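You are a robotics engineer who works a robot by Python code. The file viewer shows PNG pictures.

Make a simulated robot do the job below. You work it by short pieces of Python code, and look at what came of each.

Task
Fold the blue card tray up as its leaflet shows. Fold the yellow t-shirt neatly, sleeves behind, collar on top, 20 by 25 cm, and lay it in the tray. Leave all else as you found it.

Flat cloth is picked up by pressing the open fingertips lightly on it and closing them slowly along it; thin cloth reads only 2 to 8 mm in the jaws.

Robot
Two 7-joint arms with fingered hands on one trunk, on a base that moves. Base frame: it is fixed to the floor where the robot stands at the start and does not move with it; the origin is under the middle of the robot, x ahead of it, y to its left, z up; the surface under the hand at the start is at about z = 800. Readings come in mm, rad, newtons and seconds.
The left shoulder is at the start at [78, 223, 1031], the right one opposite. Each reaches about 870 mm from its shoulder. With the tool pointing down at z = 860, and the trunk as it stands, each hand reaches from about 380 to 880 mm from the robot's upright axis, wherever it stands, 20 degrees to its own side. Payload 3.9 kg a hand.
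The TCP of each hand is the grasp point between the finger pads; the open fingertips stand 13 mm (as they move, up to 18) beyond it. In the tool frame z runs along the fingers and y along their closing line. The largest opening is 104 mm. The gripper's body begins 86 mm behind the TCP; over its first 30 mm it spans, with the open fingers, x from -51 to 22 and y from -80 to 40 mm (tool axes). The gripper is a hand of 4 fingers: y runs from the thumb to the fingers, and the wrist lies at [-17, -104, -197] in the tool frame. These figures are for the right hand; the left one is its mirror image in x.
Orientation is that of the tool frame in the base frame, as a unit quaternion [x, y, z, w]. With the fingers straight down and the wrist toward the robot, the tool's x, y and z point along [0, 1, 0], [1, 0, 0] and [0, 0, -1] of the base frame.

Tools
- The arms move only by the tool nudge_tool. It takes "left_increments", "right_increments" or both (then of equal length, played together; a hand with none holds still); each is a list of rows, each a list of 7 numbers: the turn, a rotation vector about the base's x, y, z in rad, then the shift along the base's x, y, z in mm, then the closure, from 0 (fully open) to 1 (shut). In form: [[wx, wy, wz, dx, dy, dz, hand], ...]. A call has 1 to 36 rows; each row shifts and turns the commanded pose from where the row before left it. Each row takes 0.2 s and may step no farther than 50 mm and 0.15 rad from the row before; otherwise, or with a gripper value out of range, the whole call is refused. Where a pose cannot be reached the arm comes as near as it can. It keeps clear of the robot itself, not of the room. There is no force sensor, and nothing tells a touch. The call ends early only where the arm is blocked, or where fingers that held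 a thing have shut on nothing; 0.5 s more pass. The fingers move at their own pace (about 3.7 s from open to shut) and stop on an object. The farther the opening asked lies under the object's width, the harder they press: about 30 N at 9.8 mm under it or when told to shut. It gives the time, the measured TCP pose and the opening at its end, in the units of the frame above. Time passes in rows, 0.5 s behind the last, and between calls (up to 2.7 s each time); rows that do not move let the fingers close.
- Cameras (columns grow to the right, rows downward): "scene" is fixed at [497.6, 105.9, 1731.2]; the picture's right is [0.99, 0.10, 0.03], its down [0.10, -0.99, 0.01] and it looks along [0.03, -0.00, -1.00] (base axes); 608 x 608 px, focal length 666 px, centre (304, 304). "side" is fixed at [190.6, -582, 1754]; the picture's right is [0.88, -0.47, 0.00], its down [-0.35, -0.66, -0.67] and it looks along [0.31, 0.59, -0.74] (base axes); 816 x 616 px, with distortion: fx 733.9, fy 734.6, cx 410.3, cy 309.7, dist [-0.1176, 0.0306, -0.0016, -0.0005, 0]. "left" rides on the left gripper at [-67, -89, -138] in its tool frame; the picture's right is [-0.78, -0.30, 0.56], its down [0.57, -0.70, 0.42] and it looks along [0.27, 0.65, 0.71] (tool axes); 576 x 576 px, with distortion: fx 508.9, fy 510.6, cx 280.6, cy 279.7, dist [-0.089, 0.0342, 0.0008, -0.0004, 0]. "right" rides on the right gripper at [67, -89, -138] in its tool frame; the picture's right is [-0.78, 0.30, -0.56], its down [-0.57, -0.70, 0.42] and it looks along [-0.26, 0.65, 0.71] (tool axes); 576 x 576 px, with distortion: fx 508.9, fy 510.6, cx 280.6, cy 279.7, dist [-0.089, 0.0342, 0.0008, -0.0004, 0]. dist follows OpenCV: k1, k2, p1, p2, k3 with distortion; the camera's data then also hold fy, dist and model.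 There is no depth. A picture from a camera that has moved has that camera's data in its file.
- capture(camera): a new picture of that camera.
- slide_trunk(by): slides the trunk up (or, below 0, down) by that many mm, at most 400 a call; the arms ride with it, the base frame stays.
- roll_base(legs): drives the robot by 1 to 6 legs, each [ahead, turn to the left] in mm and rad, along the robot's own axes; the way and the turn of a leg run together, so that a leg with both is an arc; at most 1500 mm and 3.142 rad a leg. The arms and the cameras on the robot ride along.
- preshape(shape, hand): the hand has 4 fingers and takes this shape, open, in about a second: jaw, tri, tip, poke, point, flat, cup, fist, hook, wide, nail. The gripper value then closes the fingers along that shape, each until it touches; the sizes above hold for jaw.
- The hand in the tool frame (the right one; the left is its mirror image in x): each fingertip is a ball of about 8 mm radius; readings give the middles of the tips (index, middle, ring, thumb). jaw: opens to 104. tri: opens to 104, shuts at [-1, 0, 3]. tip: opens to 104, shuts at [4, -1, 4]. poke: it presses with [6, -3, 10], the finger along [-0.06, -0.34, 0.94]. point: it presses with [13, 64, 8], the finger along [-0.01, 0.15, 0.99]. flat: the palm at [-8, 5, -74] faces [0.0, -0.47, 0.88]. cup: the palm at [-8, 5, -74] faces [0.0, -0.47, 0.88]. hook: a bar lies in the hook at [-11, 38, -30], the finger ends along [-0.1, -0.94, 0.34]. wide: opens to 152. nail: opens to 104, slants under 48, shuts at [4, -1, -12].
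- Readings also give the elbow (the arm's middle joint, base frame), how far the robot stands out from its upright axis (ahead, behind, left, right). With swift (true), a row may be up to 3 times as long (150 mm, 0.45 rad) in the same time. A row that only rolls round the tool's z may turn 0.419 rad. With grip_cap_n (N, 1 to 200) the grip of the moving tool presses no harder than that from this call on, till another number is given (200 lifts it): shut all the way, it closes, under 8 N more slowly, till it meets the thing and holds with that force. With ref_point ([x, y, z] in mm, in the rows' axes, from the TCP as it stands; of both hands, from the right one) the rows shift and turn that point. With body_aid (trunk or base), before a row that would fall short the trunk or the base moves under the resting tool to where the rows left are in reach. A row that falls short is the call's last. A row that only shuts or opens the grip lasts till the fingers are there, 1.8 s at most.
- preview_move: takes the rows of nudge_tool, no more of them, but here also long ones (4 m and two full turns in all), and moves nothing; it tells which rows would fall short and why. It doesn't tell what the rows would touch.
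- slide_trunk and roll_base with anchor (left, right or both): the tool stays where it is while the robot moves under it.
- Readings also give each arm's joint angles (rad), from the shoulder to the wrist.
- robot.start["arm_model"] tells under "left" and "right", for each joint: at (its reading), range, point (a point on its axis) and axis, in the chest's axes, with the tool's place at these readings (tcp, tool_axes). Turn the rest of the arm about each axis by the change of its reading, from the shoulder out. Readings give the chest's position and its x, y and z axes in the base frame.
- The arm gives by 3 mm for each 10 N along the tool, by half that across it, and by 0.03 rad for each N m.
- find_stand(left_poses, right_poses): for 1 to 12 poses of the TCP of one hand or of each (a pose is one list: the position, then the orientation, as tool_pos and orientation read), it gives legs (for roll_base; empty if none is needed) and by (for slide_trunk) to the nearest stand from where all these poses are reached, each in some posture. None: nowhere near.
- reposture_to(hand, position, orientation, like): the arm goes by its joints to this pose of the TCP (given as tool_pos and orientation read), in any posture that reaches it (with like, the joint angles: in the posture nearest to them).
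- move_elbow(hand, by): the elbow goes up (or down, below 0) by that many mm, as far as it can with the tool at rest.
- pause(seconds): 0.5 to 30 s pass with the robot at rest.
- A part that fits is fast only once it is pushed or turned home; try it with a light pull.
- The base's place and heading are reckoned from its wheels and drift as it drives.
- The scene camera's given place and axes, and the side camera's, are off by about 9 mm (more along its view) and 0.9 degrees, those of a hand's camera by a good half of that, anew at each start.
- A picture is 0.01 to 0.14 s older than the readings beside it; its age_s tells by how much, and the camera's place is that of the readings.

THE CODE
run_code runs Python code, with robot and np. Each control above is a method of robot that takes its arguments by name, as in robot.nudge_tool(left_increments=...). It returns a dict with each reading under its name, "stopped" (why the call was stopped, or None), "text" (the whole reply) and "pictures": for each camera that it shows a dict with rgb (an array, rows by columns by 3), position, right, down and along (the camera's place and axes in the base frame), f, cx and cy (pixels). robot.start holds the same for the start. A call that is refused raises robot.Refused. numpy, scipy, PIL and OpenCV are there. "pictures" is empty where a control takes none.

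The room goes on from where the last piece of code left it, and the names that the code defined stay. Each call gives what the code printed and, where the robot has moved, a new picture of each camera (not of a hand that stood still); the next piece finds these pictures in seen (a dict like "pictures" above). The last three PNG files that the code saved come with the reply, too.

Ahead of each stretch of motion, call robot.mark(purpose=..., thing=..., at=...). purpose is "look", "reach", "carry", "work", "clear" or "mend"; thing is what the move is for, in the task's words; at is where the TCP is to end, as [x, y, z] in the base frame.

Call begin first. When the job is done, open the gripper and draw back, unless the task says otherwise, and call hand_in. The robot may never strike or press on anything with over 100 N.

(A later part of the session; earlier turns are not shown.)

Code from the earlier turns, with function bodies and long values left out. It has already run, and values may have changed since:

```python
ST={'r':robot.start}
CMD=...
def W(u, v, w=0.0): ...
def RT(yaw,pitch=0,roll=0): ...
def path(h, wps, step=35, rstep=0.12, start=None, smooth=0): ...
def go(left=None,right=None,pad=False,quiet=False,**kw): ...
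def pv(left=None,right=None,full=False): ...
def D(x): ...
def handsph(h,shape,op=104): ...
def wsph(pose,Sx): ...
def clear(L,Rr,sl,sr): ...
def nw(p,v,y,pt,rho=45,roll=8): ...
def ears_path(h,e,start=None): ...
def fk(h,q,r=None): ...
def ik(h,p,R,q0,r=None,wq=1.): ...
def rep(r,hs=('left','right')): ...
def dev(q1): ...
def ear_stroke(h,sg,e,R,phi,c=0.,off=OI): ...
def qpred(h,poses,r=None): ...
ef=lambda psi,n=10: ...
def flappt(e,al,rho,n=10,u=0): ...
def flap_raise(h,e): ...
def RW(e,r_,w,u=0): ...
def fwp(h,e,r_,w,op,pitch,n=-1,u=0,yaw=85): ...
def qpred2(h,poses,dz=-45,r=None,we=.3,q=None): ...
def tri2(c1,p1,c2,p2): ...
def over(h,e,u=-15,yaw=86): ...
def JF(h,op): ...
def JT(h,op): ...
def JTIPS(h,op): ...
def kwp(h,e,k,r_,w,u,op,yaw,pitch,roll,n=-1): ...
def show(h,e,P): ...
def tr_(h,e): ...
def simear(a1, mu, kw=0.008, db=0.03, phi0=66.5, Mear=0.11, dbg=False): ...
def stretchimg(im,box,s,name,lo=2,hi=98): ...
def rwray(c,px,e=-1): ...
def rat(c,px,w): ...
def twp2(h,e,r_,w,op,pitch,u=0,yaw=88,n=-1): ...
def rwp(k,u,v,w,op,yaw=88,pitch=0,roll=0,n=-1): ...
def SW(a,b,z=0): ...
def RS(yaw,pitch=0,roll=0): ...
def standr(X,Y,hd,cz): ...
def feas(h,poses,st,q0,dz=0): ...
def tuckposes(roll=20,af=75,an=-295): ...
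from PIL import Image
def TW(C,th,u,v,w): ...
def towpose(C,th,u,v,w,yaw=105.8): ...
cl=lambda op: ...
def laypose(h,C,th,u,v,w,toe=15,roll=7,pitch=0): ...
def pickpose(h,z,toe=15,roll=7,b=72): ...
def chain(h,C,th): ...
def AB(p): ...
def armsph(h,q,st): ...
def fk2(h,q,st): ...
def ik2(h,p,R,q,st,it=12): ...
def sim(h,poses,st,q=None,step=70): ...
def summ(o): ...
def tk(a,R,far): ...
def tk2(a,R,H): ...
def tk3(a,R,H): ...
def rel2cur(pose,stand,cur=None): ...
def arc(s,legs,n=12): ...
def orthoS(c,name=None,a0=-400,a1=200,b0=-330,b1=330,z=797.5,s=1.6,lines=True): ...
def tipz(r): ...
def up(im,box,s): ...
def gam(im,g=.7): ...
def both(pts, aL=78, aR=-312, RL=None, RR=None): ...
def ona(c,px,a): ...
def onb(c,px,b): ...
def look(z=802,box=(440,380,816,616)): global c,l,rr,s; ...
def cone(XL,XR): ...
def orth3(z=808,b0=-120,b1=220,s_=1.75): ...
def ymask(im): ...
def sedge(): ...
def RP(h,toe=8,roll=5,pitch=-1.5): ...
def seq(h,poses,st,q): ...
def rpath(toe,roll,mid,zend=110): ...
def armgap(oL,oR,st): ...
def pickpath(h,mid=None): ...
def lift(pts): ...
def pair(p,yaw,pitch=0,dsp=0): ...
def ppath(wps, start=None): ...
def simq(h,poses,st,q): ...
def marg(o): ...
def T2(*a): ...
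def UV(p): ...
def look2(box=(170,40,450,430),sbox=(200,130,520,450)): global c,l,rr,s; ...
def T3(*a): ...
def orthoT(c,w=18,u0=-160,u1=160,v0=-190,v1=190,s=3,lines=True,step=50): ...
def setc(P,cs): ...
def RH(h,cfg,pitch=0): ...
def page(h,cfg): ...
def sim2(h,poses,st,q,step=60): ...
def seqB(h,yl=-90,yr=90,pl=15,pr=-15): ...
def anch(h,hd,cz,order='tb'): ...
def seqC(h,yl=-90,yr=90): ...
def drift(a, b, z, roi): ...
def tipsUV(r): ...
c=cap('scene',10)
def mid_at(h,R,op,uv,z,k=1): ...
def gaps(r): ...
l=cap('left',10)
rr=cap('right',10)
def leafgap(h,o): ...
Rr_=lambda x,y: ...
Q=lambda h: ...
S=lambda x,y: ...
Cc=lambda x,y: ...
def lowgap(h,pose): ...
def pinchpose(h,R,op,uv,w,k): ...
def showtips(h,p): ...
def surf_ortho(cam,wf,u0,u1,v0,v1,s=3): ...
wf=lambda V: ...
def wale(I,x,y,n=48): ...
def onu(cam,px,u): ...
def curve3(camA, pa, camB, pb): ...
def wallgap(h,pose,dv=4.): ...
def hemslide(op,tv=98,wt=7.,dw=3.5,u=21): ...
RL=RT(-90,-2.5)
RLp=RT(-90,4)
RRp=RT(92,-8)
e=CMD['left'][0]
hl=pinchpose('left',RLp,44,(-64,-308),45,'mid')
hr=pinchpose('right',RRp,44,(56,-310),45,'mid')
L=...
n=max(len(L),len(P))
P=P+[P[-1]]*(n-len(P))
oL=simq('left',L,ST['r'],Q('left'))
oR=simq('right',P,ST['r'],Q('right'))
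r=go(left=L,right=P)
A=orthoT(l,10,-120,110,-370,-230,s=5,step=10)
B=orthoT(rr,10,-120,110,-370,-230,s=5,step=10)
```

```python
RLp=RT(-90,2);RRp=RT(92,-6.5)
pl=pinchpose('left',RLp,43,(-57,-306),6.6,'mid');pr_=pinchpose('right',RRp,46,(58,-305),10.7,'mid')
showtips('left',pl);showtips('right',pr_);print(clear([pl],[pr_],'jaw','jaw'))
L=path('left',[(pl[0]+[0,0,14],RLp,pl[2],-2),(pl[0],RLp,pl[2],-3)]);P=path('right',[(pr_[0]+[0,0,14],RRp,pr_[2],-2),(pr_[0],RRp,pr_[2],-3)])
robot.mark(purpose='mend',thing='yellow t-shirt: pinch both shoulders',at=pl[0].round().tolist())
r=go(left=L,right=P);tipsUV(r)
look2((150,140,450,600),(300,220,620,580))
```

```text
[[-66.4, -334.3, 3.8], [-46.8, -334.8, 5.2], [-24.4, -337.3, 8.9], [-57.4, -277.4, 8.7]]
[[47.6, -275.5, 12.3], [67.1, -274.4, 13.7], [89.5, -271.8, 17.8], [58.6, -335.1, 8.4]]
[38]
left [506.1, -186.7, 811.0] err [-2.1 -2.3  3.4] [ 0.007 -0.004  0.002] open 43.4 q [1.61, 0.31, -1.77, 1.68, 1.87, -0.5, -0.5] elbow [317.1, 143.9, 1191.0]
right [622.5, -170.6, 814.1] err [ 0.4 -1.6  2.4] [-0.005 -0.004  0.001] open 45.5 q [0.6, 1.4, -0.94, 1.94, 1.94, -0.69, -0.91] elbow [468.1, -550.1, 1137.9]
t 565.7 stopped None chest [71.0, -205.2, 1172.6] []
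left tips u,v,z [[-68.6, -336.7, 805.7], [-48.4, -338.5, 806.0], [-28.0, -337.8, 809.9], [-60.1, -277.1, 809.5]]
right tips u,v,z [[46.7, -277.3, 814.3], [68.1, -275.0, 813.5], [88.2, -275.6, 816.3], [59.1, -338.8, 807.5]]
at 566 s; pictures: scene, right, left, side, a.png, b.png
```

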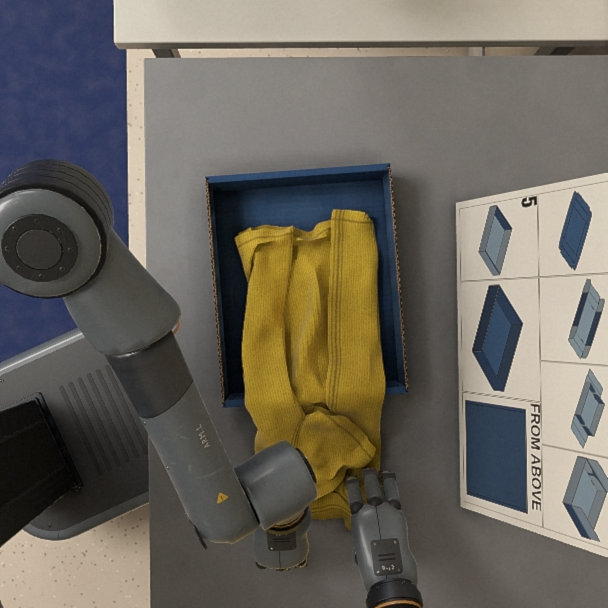

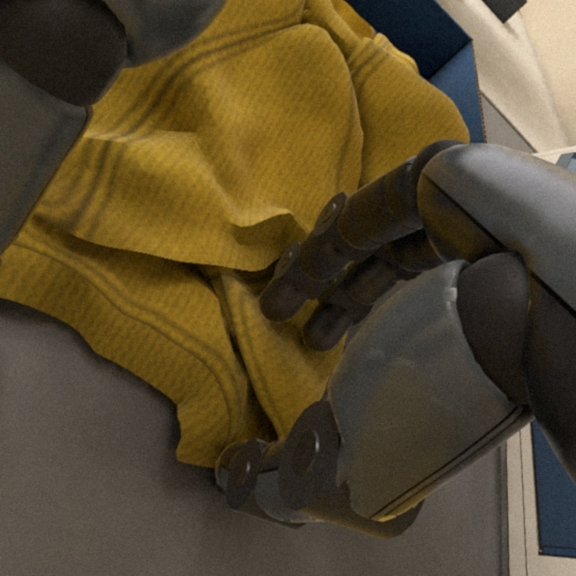

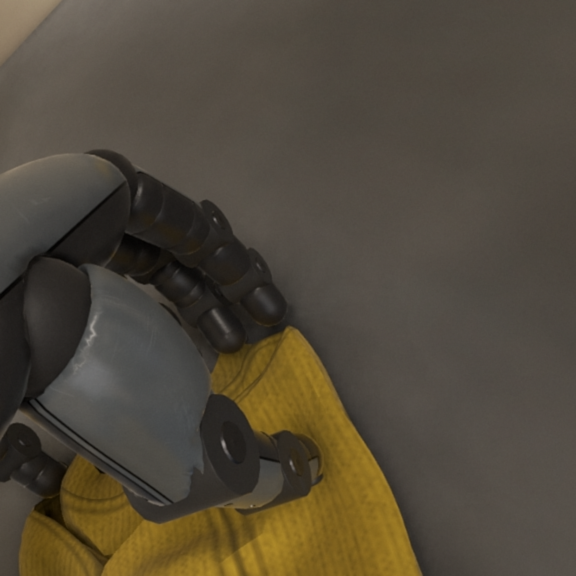

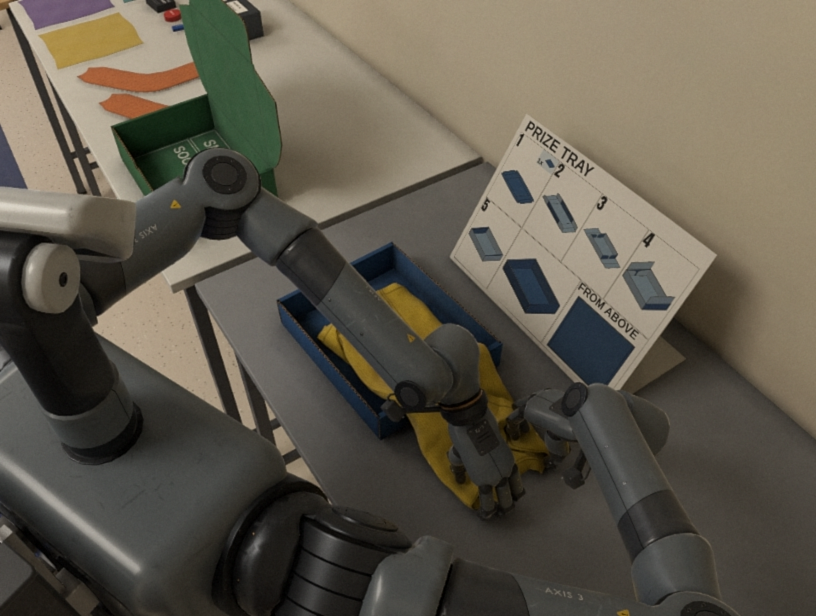

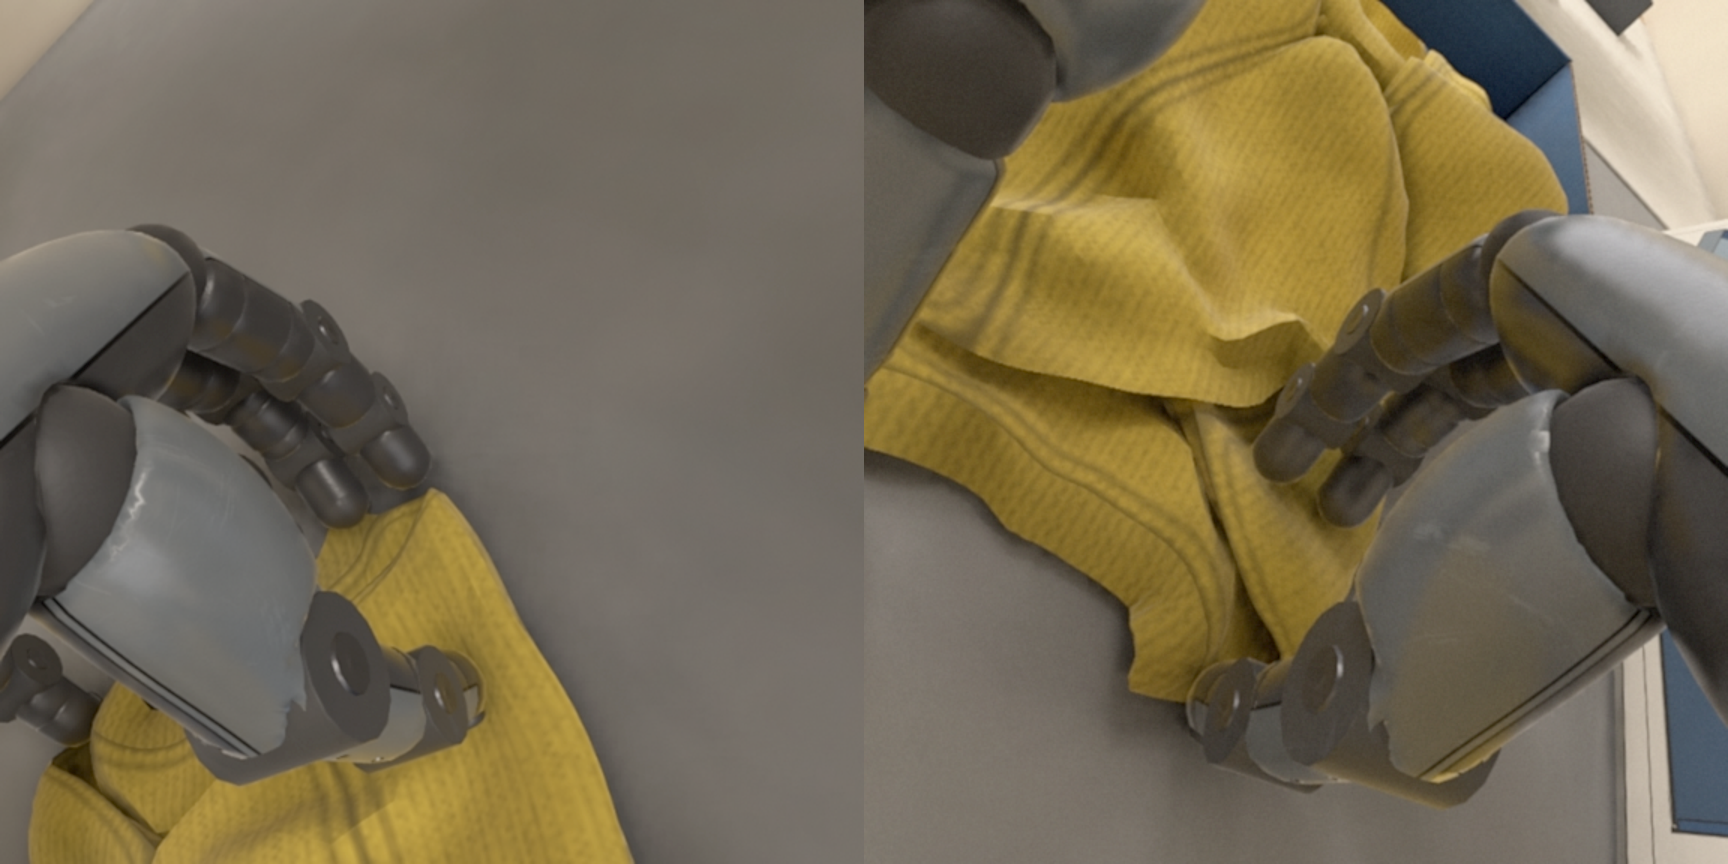

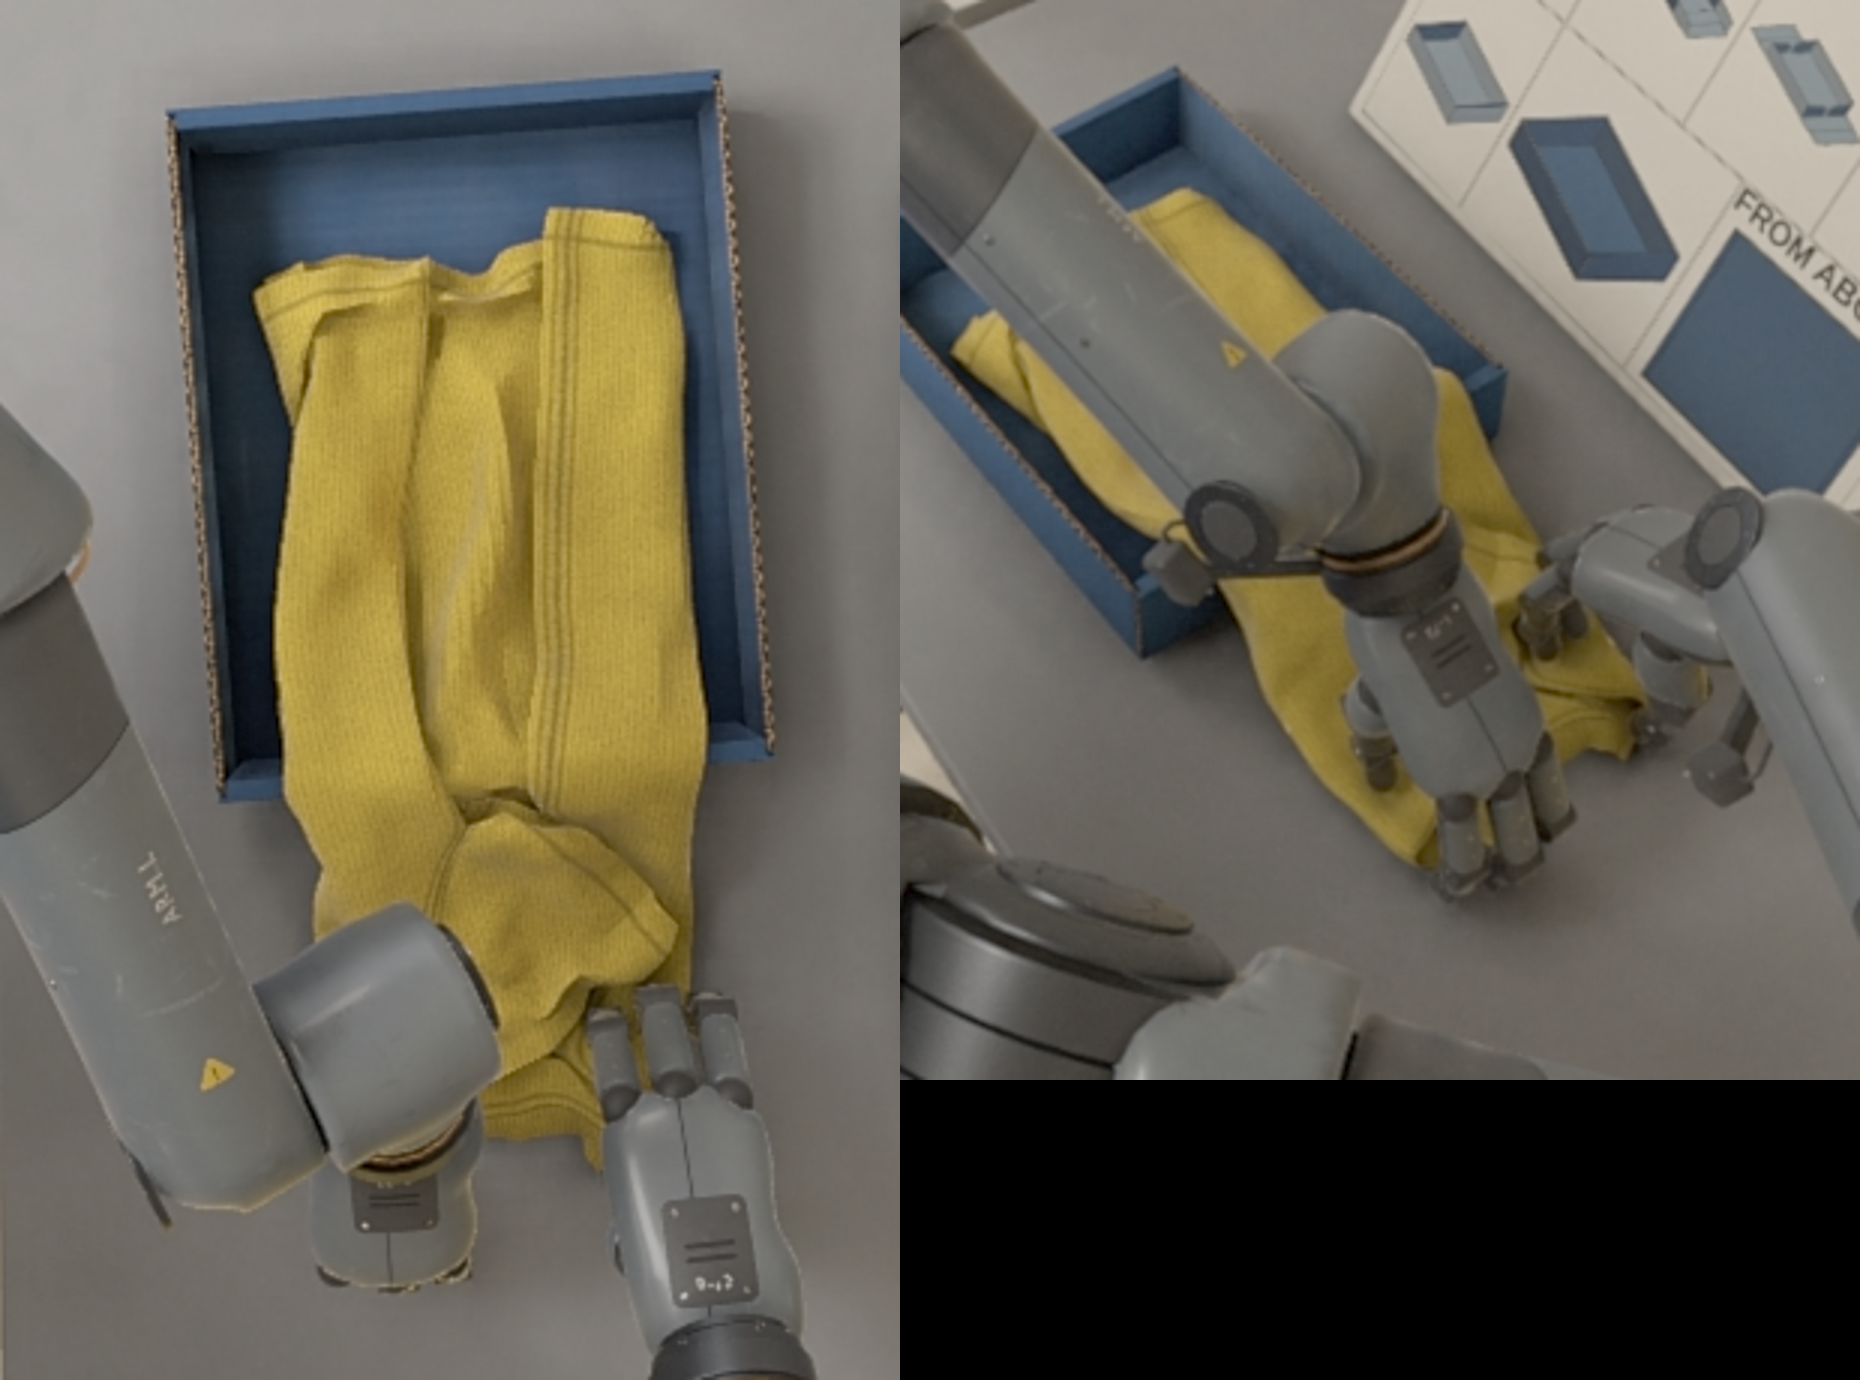

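```python
ops=np.linspace(40,0,11).tolist()+[0,0]
L=[[pl[0]+[0,0,-1],RLp,cl(op*43/44)] for op in ops];P=[[pr_[0]+[0,0,1.5],RRp,cl(op*46/44)] for op in ops]
L+=path('left',[(pl[0]+W(-4,2,26)-W(0,0,0),RLp,1,-3)],start=L[-1]);P+=path('right',[(pr_[0]+W(4,2,26)-W(0,0,0),RRp,1,-3)],start=P[-1])
r=go(left=L,right=P);tipsUV(r);gaps(r)
look2((150,140,450,600),(300,220,620,580))
```

```text
left [502.3, -184.3, 834.5] err [-1.6 -1.3  0.9] [0.005 0.    0.002] open 4.1 q [1.67, 0.36, -1.75, 1.74, 1.9, -0.51, -0.48] elbow [313.0, 151.0, 1211.0]
right [625.9, -168.9, 835.0] err [ 0.  -2.4 -2.7] [0.001 0.003 0.001] open 12.4 q [0.64, 1.44, -0.93, 1.96, 1.99, -0.71, -0.9] elbow [468.0, -553.0, 1149.1]
t 571.6 stopped None chest [73.0, -204.9, 1170.6] []
left tips u,v,z [[-71.0, -316.0, 830.0], [-51.8, -316.1, 829.9], [-33.1, -309.7, 834.8], [-64.7, -300.6, 834.5]]
right tips u,v,z [[53.2, -295.0, 832.5], [71.3, -292.4, 833.1], [91.2, -296.0, 835.8], [61.0, -312.1, 834.0]]
left gaps [1.2 4.7] 4.1
right gaps [2.9 6.3] 12.4
at 572 s; pictures: scene, right, left, side, a.png, b.png
```

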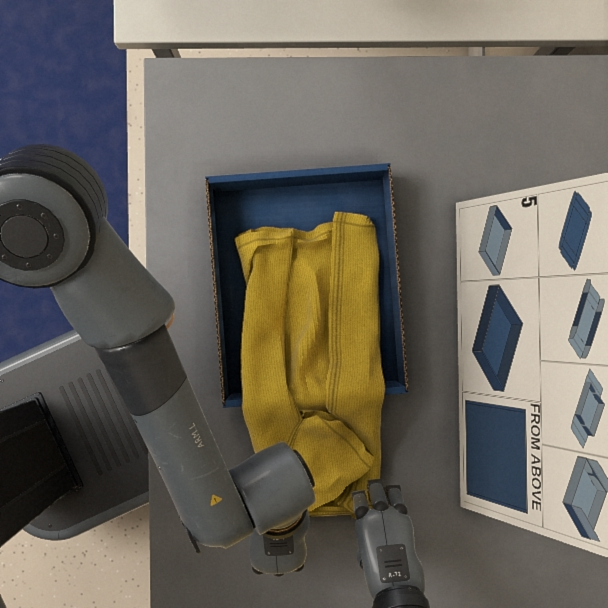

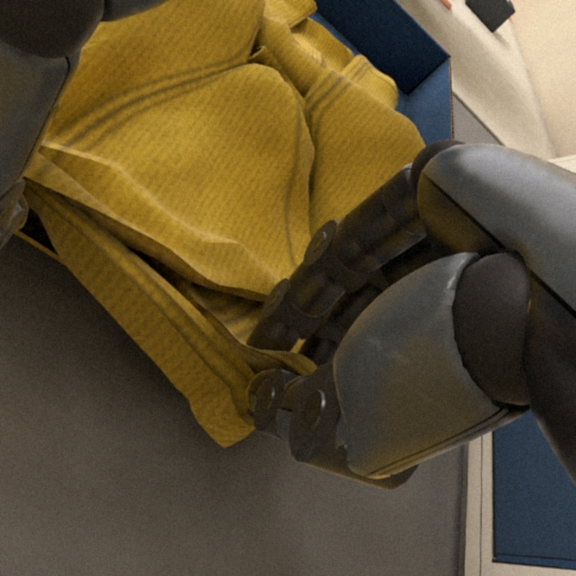

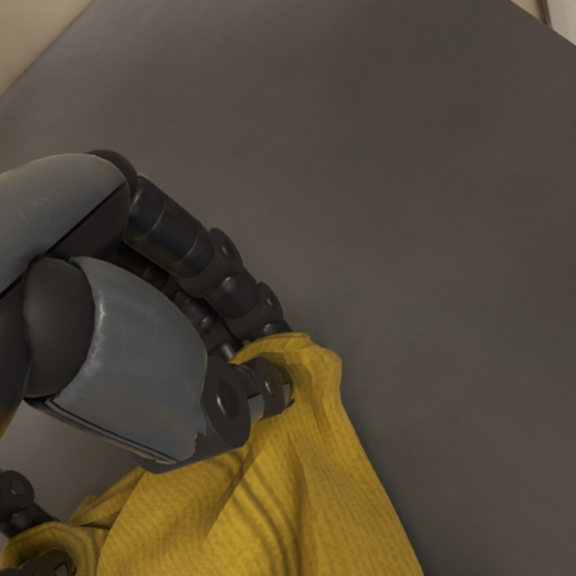

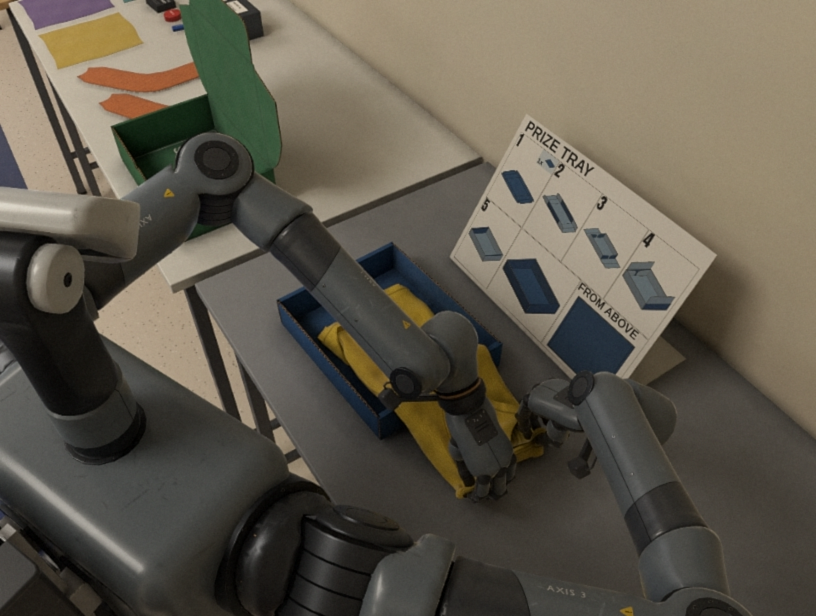

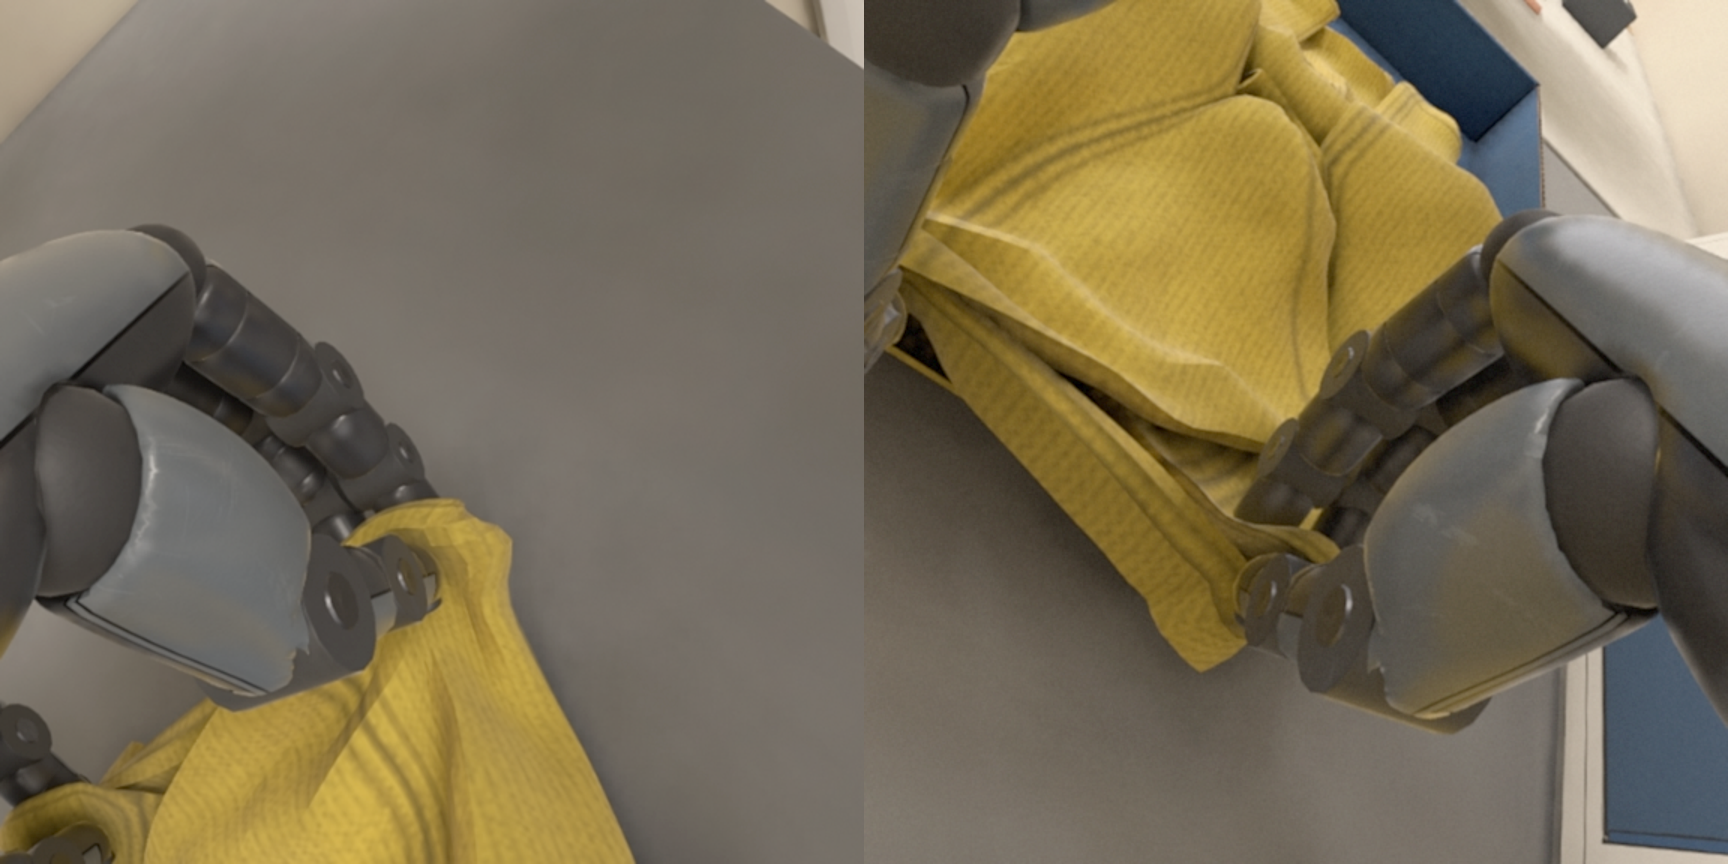

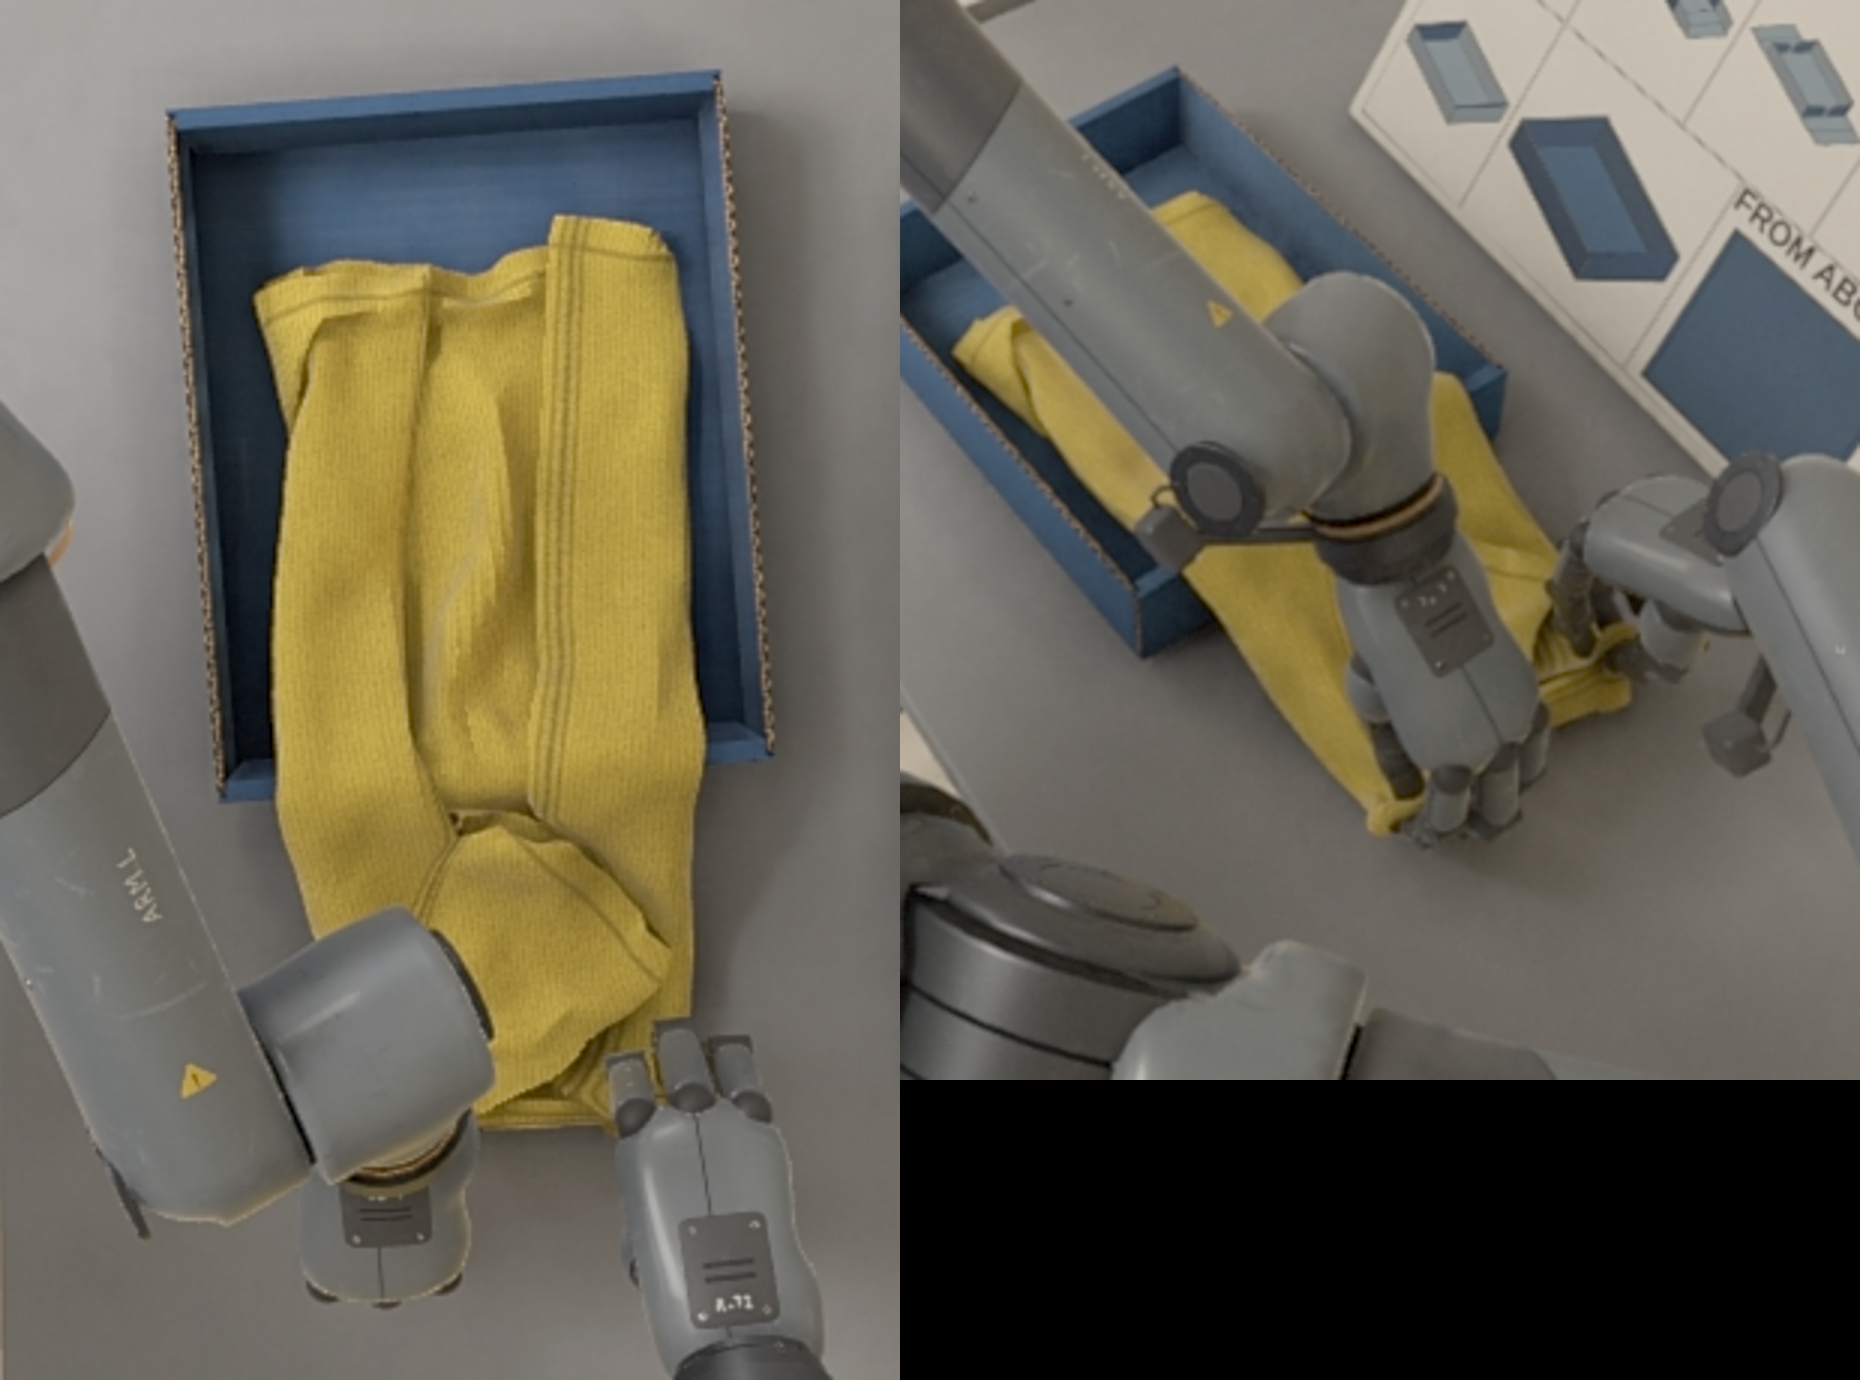

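```python
def wallgap(h,pose,dv=4.,du=2.):
    A,ra=wsph(pose,handsph(h,'jaw',104*(1-pose[2])));U=UV(A);out=[]
    for cu,cv,hu,hv in ((-1+du,140+dv,125,5),(-1+du,-151+dv,125,5),(-120+du,-5,2,155),(119+du,-5,2,155)):
        d=np.c_[np.maximum(np.abs(U[:,0]-cu)-hu,0),np.maximum(np.abs(U[:,1]-cv)-hv,0),np.maximum(U[:,2]-62,0)]
        out.append(round(float((np.linalg.norm(d,axis=1)-ra).min())))
    return out
for yaw,pit,roll in ((92,-10,0),(92,-10,10),(100,-10,8),(105,-15,8)):
    for op in (3,30):
        print(yaw,pit,roll,op,wallgap('right',[W(75,55,38),RT(yaw,pit,roll),cl(op)]),wallgap('right',[W(70,85,30),RT(yaw,pit,roll),cl(op)]))
print(wallgap('left',[W(-78,55,38),RT(-90,10),1]),wallgap('left',[W(-72,85,30),RT(-90,10),cl(30)]))
# (v,w,uL,uR)
way=[(-298,75,-67,68),(-282,122,-70,73),(-243,172,-72,76),(-190,205,-73,77),(-135,214,-73,77)]
way2=[(-80,203,-74,77),(-30,170,-75,76),(5,125,-76,76),(25,80,-77,75),(45,50,-77,75),(54,40,-77,75)]
def mk(way,t0,t1):
    Lw=[];Rw=[]
    for i,(v,w,a,b) in enumerate(way):
        t=t0+(t1-t0)*(i+1)/len(way)
        Lw.append((W(a,v,w-3),RT(-90,2+6*t),1,-3));Rw.append((W(b,v+2,w+1.5),RT(92+6*t,-6.5-3*t,6*t),1,-3))
    return Lw,Rw
Lw,Rw=mk(way,0,.5);L=path('left',Lw,smooth=2);P=path('right',Rw,smooth=2)
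Lw2,Rw2=mk(way2,.5,1);L2=path('left',Lw2,smooth=2,start=L[-1]);P2=path('right',Rw2,smooth=2,start=P[-1])
oL=simq('left',L+L2,ST['r'],Q('left'));oR=simq('right',P+P2,ST['r'],Q('right'))
print(oL[::3].round(2));print(oR[::3].round(2));print(min(armgap(oL,oR,ST['r'])),min(clear(L+L2,P+P2,'jaw','jaw')),leafgap('right',oR)[::3])
pv(left=L+L2,right=P+P2);
```

```text
92 -10 0 3 [42, 108, 142, 0] [11, 115, 134, 5]
92 -10 0 30 [41, 108, 142, 1] [10, 115, 134, 5]
92 -10 10 3 [39, 104, 169, -3] [8, 112, 160, 0]
92 -10 10 30 [38, 104, 169, -3] [7, 112, 160, 0]
100 -10 8 3 [35, 110, 168, 2] [4, 118, 163, 7]
100 -10 8 30 [34, 110, 166, 3] [3, 118, 161, 7]
105 -15 8 3 [36, 95, 167, 5] [5, 105, 162, 9]
105 -15 8 30 [35, 95, 165, 6] [4, 105, 160, 10]
[47, 141, 16, 152] [14, 170, 22, 146]
[[ 1.68  0.39 -1.74  1.76  1.92 -0.53 -0.48  0.  ]
 [ 1.74  0.47 -1.69  1.84  1.96 -0.58 -0.46  0.  ]
 [ 1.78  0.59 -1.62  1.92  2.03 -0.67 -0.49  0.  ]
 [ 1.79  0.75 -1.55  1.98  2.12 -0.78 -0.56  0.  ]
 [ 1.78  0.91 -1.51  2.01  2.2  -0.89 -0.67  0.  ]
 [ 1.74  1.03 -1.5   2.02  2.24 -0.97 -0.78  0.  ]
 [ 1.68  1.13 -1.52  2.01  2.24 -1.01 -0.91  0.  ]
 [ 1.6   1.17 -1.55  1.98  2.21 -1.01 -1.03  0.  ]
 [ 1.53  1.17 -1.6   1.93  2.17 -0.98 -1.12  0.  ]
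 [ 1.46  1.15 -1.63  1.88  2.14 -0.94 -1.19  0.  ]
 [ 1.42  1.14 -1.65  1.83  2.13 -0.93 -1.25  0.  ]]
[[ 0.67  1.44 -0.92  1.97  2.   -0.73 -0.88  0.  ]
 [ 0.73  1.46 -0.88  1.98  2.04 -0.81 -0.83  0.  ]
 [ 0.82  1.44 -0.85  1.97  2.05 -0.89 -0.74  0.  ]
 [ 0.95  1.35 -0.86  1.94  2.01 -0.96 -0.61  0.  ]
 [ 1.07  1.21 -0.89  1.87  1.94 -0.99 -0.5   0.  ]
 [ 1.16  1.05 -0.95  1.78  1.88 -1.   -0.43  0.  ]
 [ 1.21  0.89 -1.01  1.65  1.81 -0.97 -0.41  0.  ]
 [ 1.22  0.73 -1.06  1.5   1.77 -0.93 -0.44  0.  ]
 [ 1.2   0.59 -1.1   1.34  1.75 -0.89 -0.52  0.  ]
 [ 1.18  0.47 -1.11  1.18  1.76 -0.87 -0.62  0.  ]
 [ 1.18  0.36 -1.09  1.03  1.78 -0.88 -0.71  0.  ]]
51 51 [104, 120, 142, 165, 179, 183, 177, 162, 142, 124, 114]
every row is in reach
left fingertips at the last pose, as now bent (base frame): [[434.0, 156.0, 830.0], [453.0, 160.0, 830.0], [471.0, 167.0, 835.0], [439.0, 172.0, 836.0]]
right fingertips at the last pose, as now bent (base frame): [[581.0, 198.0, 836.0], [599.0, 206.0, 834.0], [618.0, 207.0, 835.0], [593.0, 184.0, 834.0]]
at 572 s; pictures: scene, side
```

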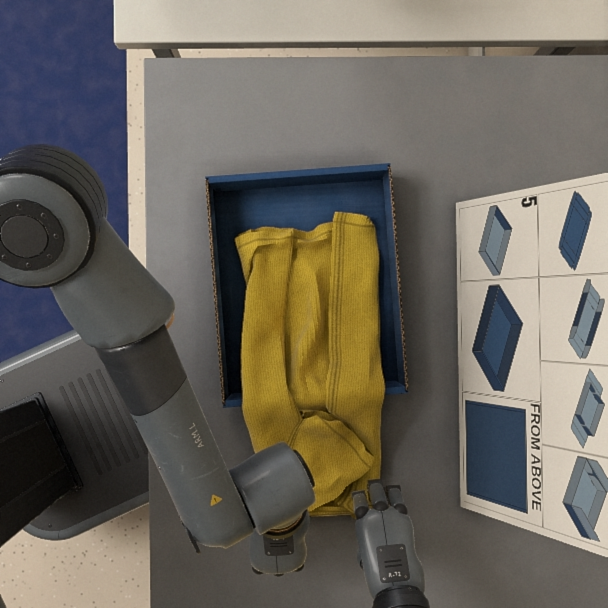

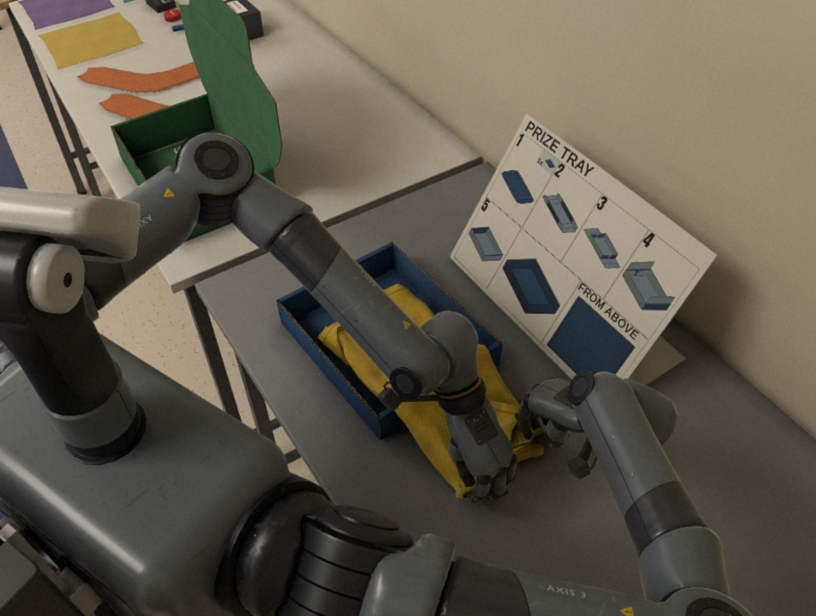

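```python
def mk(way,t0,t1,n=3):
    Lw=[];Rw=[]
    for i,(v,w,a,b) in enumerate(way):
        t=t0+(t1-t0)*(i+1)/len(way)
        Lw.append((W(a,v,w-3),RT(-90,2+6*t),1,-n));Rw.append((W(b,v+2,w+1.5),RT(92+8*t,-6.5-3*t,0),1,-n))
    return Lw,Rw
Lw,Rw=mk([(-296,75,-66,68),(-278,120,-69,72)],0,.2);L=path('left',Lw,smooth=1);P=path('right',Rw,smooth=1)
robot.mark(purpose='mend',thing='yellow t-shirt: turn the top half back into the tray',at=W(-77,54,37).round().tolist())
r=go(left=L,right=P);tipsUV(r);gaps(r)
look2((150,140,450,600),(300,220,620,580))
```

```text
left [491.9, -159.3, 915.6] err [-1.1 -1.1  1.2] [-0.001 -0.006  0.006] open 2.9 q [1.76, 0.55, -1.65, 1.9, 1.98, -0.62, -0.46] elbow [286.9, 183.1, 1258.0]
right [631.9, -139.5, 915.9] err [-0.7 -1.6 -3. ] [-0.004  0.004  0.002] open 9.9 q [0.76, 1.45, -0.85, 1.99, 2.02, -0.84, -0.78] elbow [476.0, -544.9, 1169.1]
t 573.5 stopped None chest [72.7, -204.5, 1170.9] []
left tips u,v,z [[-78.0, -289.8, 910.9], [-58.7, -289.1, 911.0], [-40.1, -283.3, 914.5], [-71.8, -274.5, 915.6]]
right tips u,v,z [[62.6, -266.9, 913.5], [80.4, -264.7, 914.5], [100.9, -267.8, 916.9], [69.9, -283.6, 914.1]]
left gaps [1.2 4.2] 2.9
right gaps [2.3 5.7] 9.9
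at 574 s; pictures: scene, right, left, side, a.png, b.png
```

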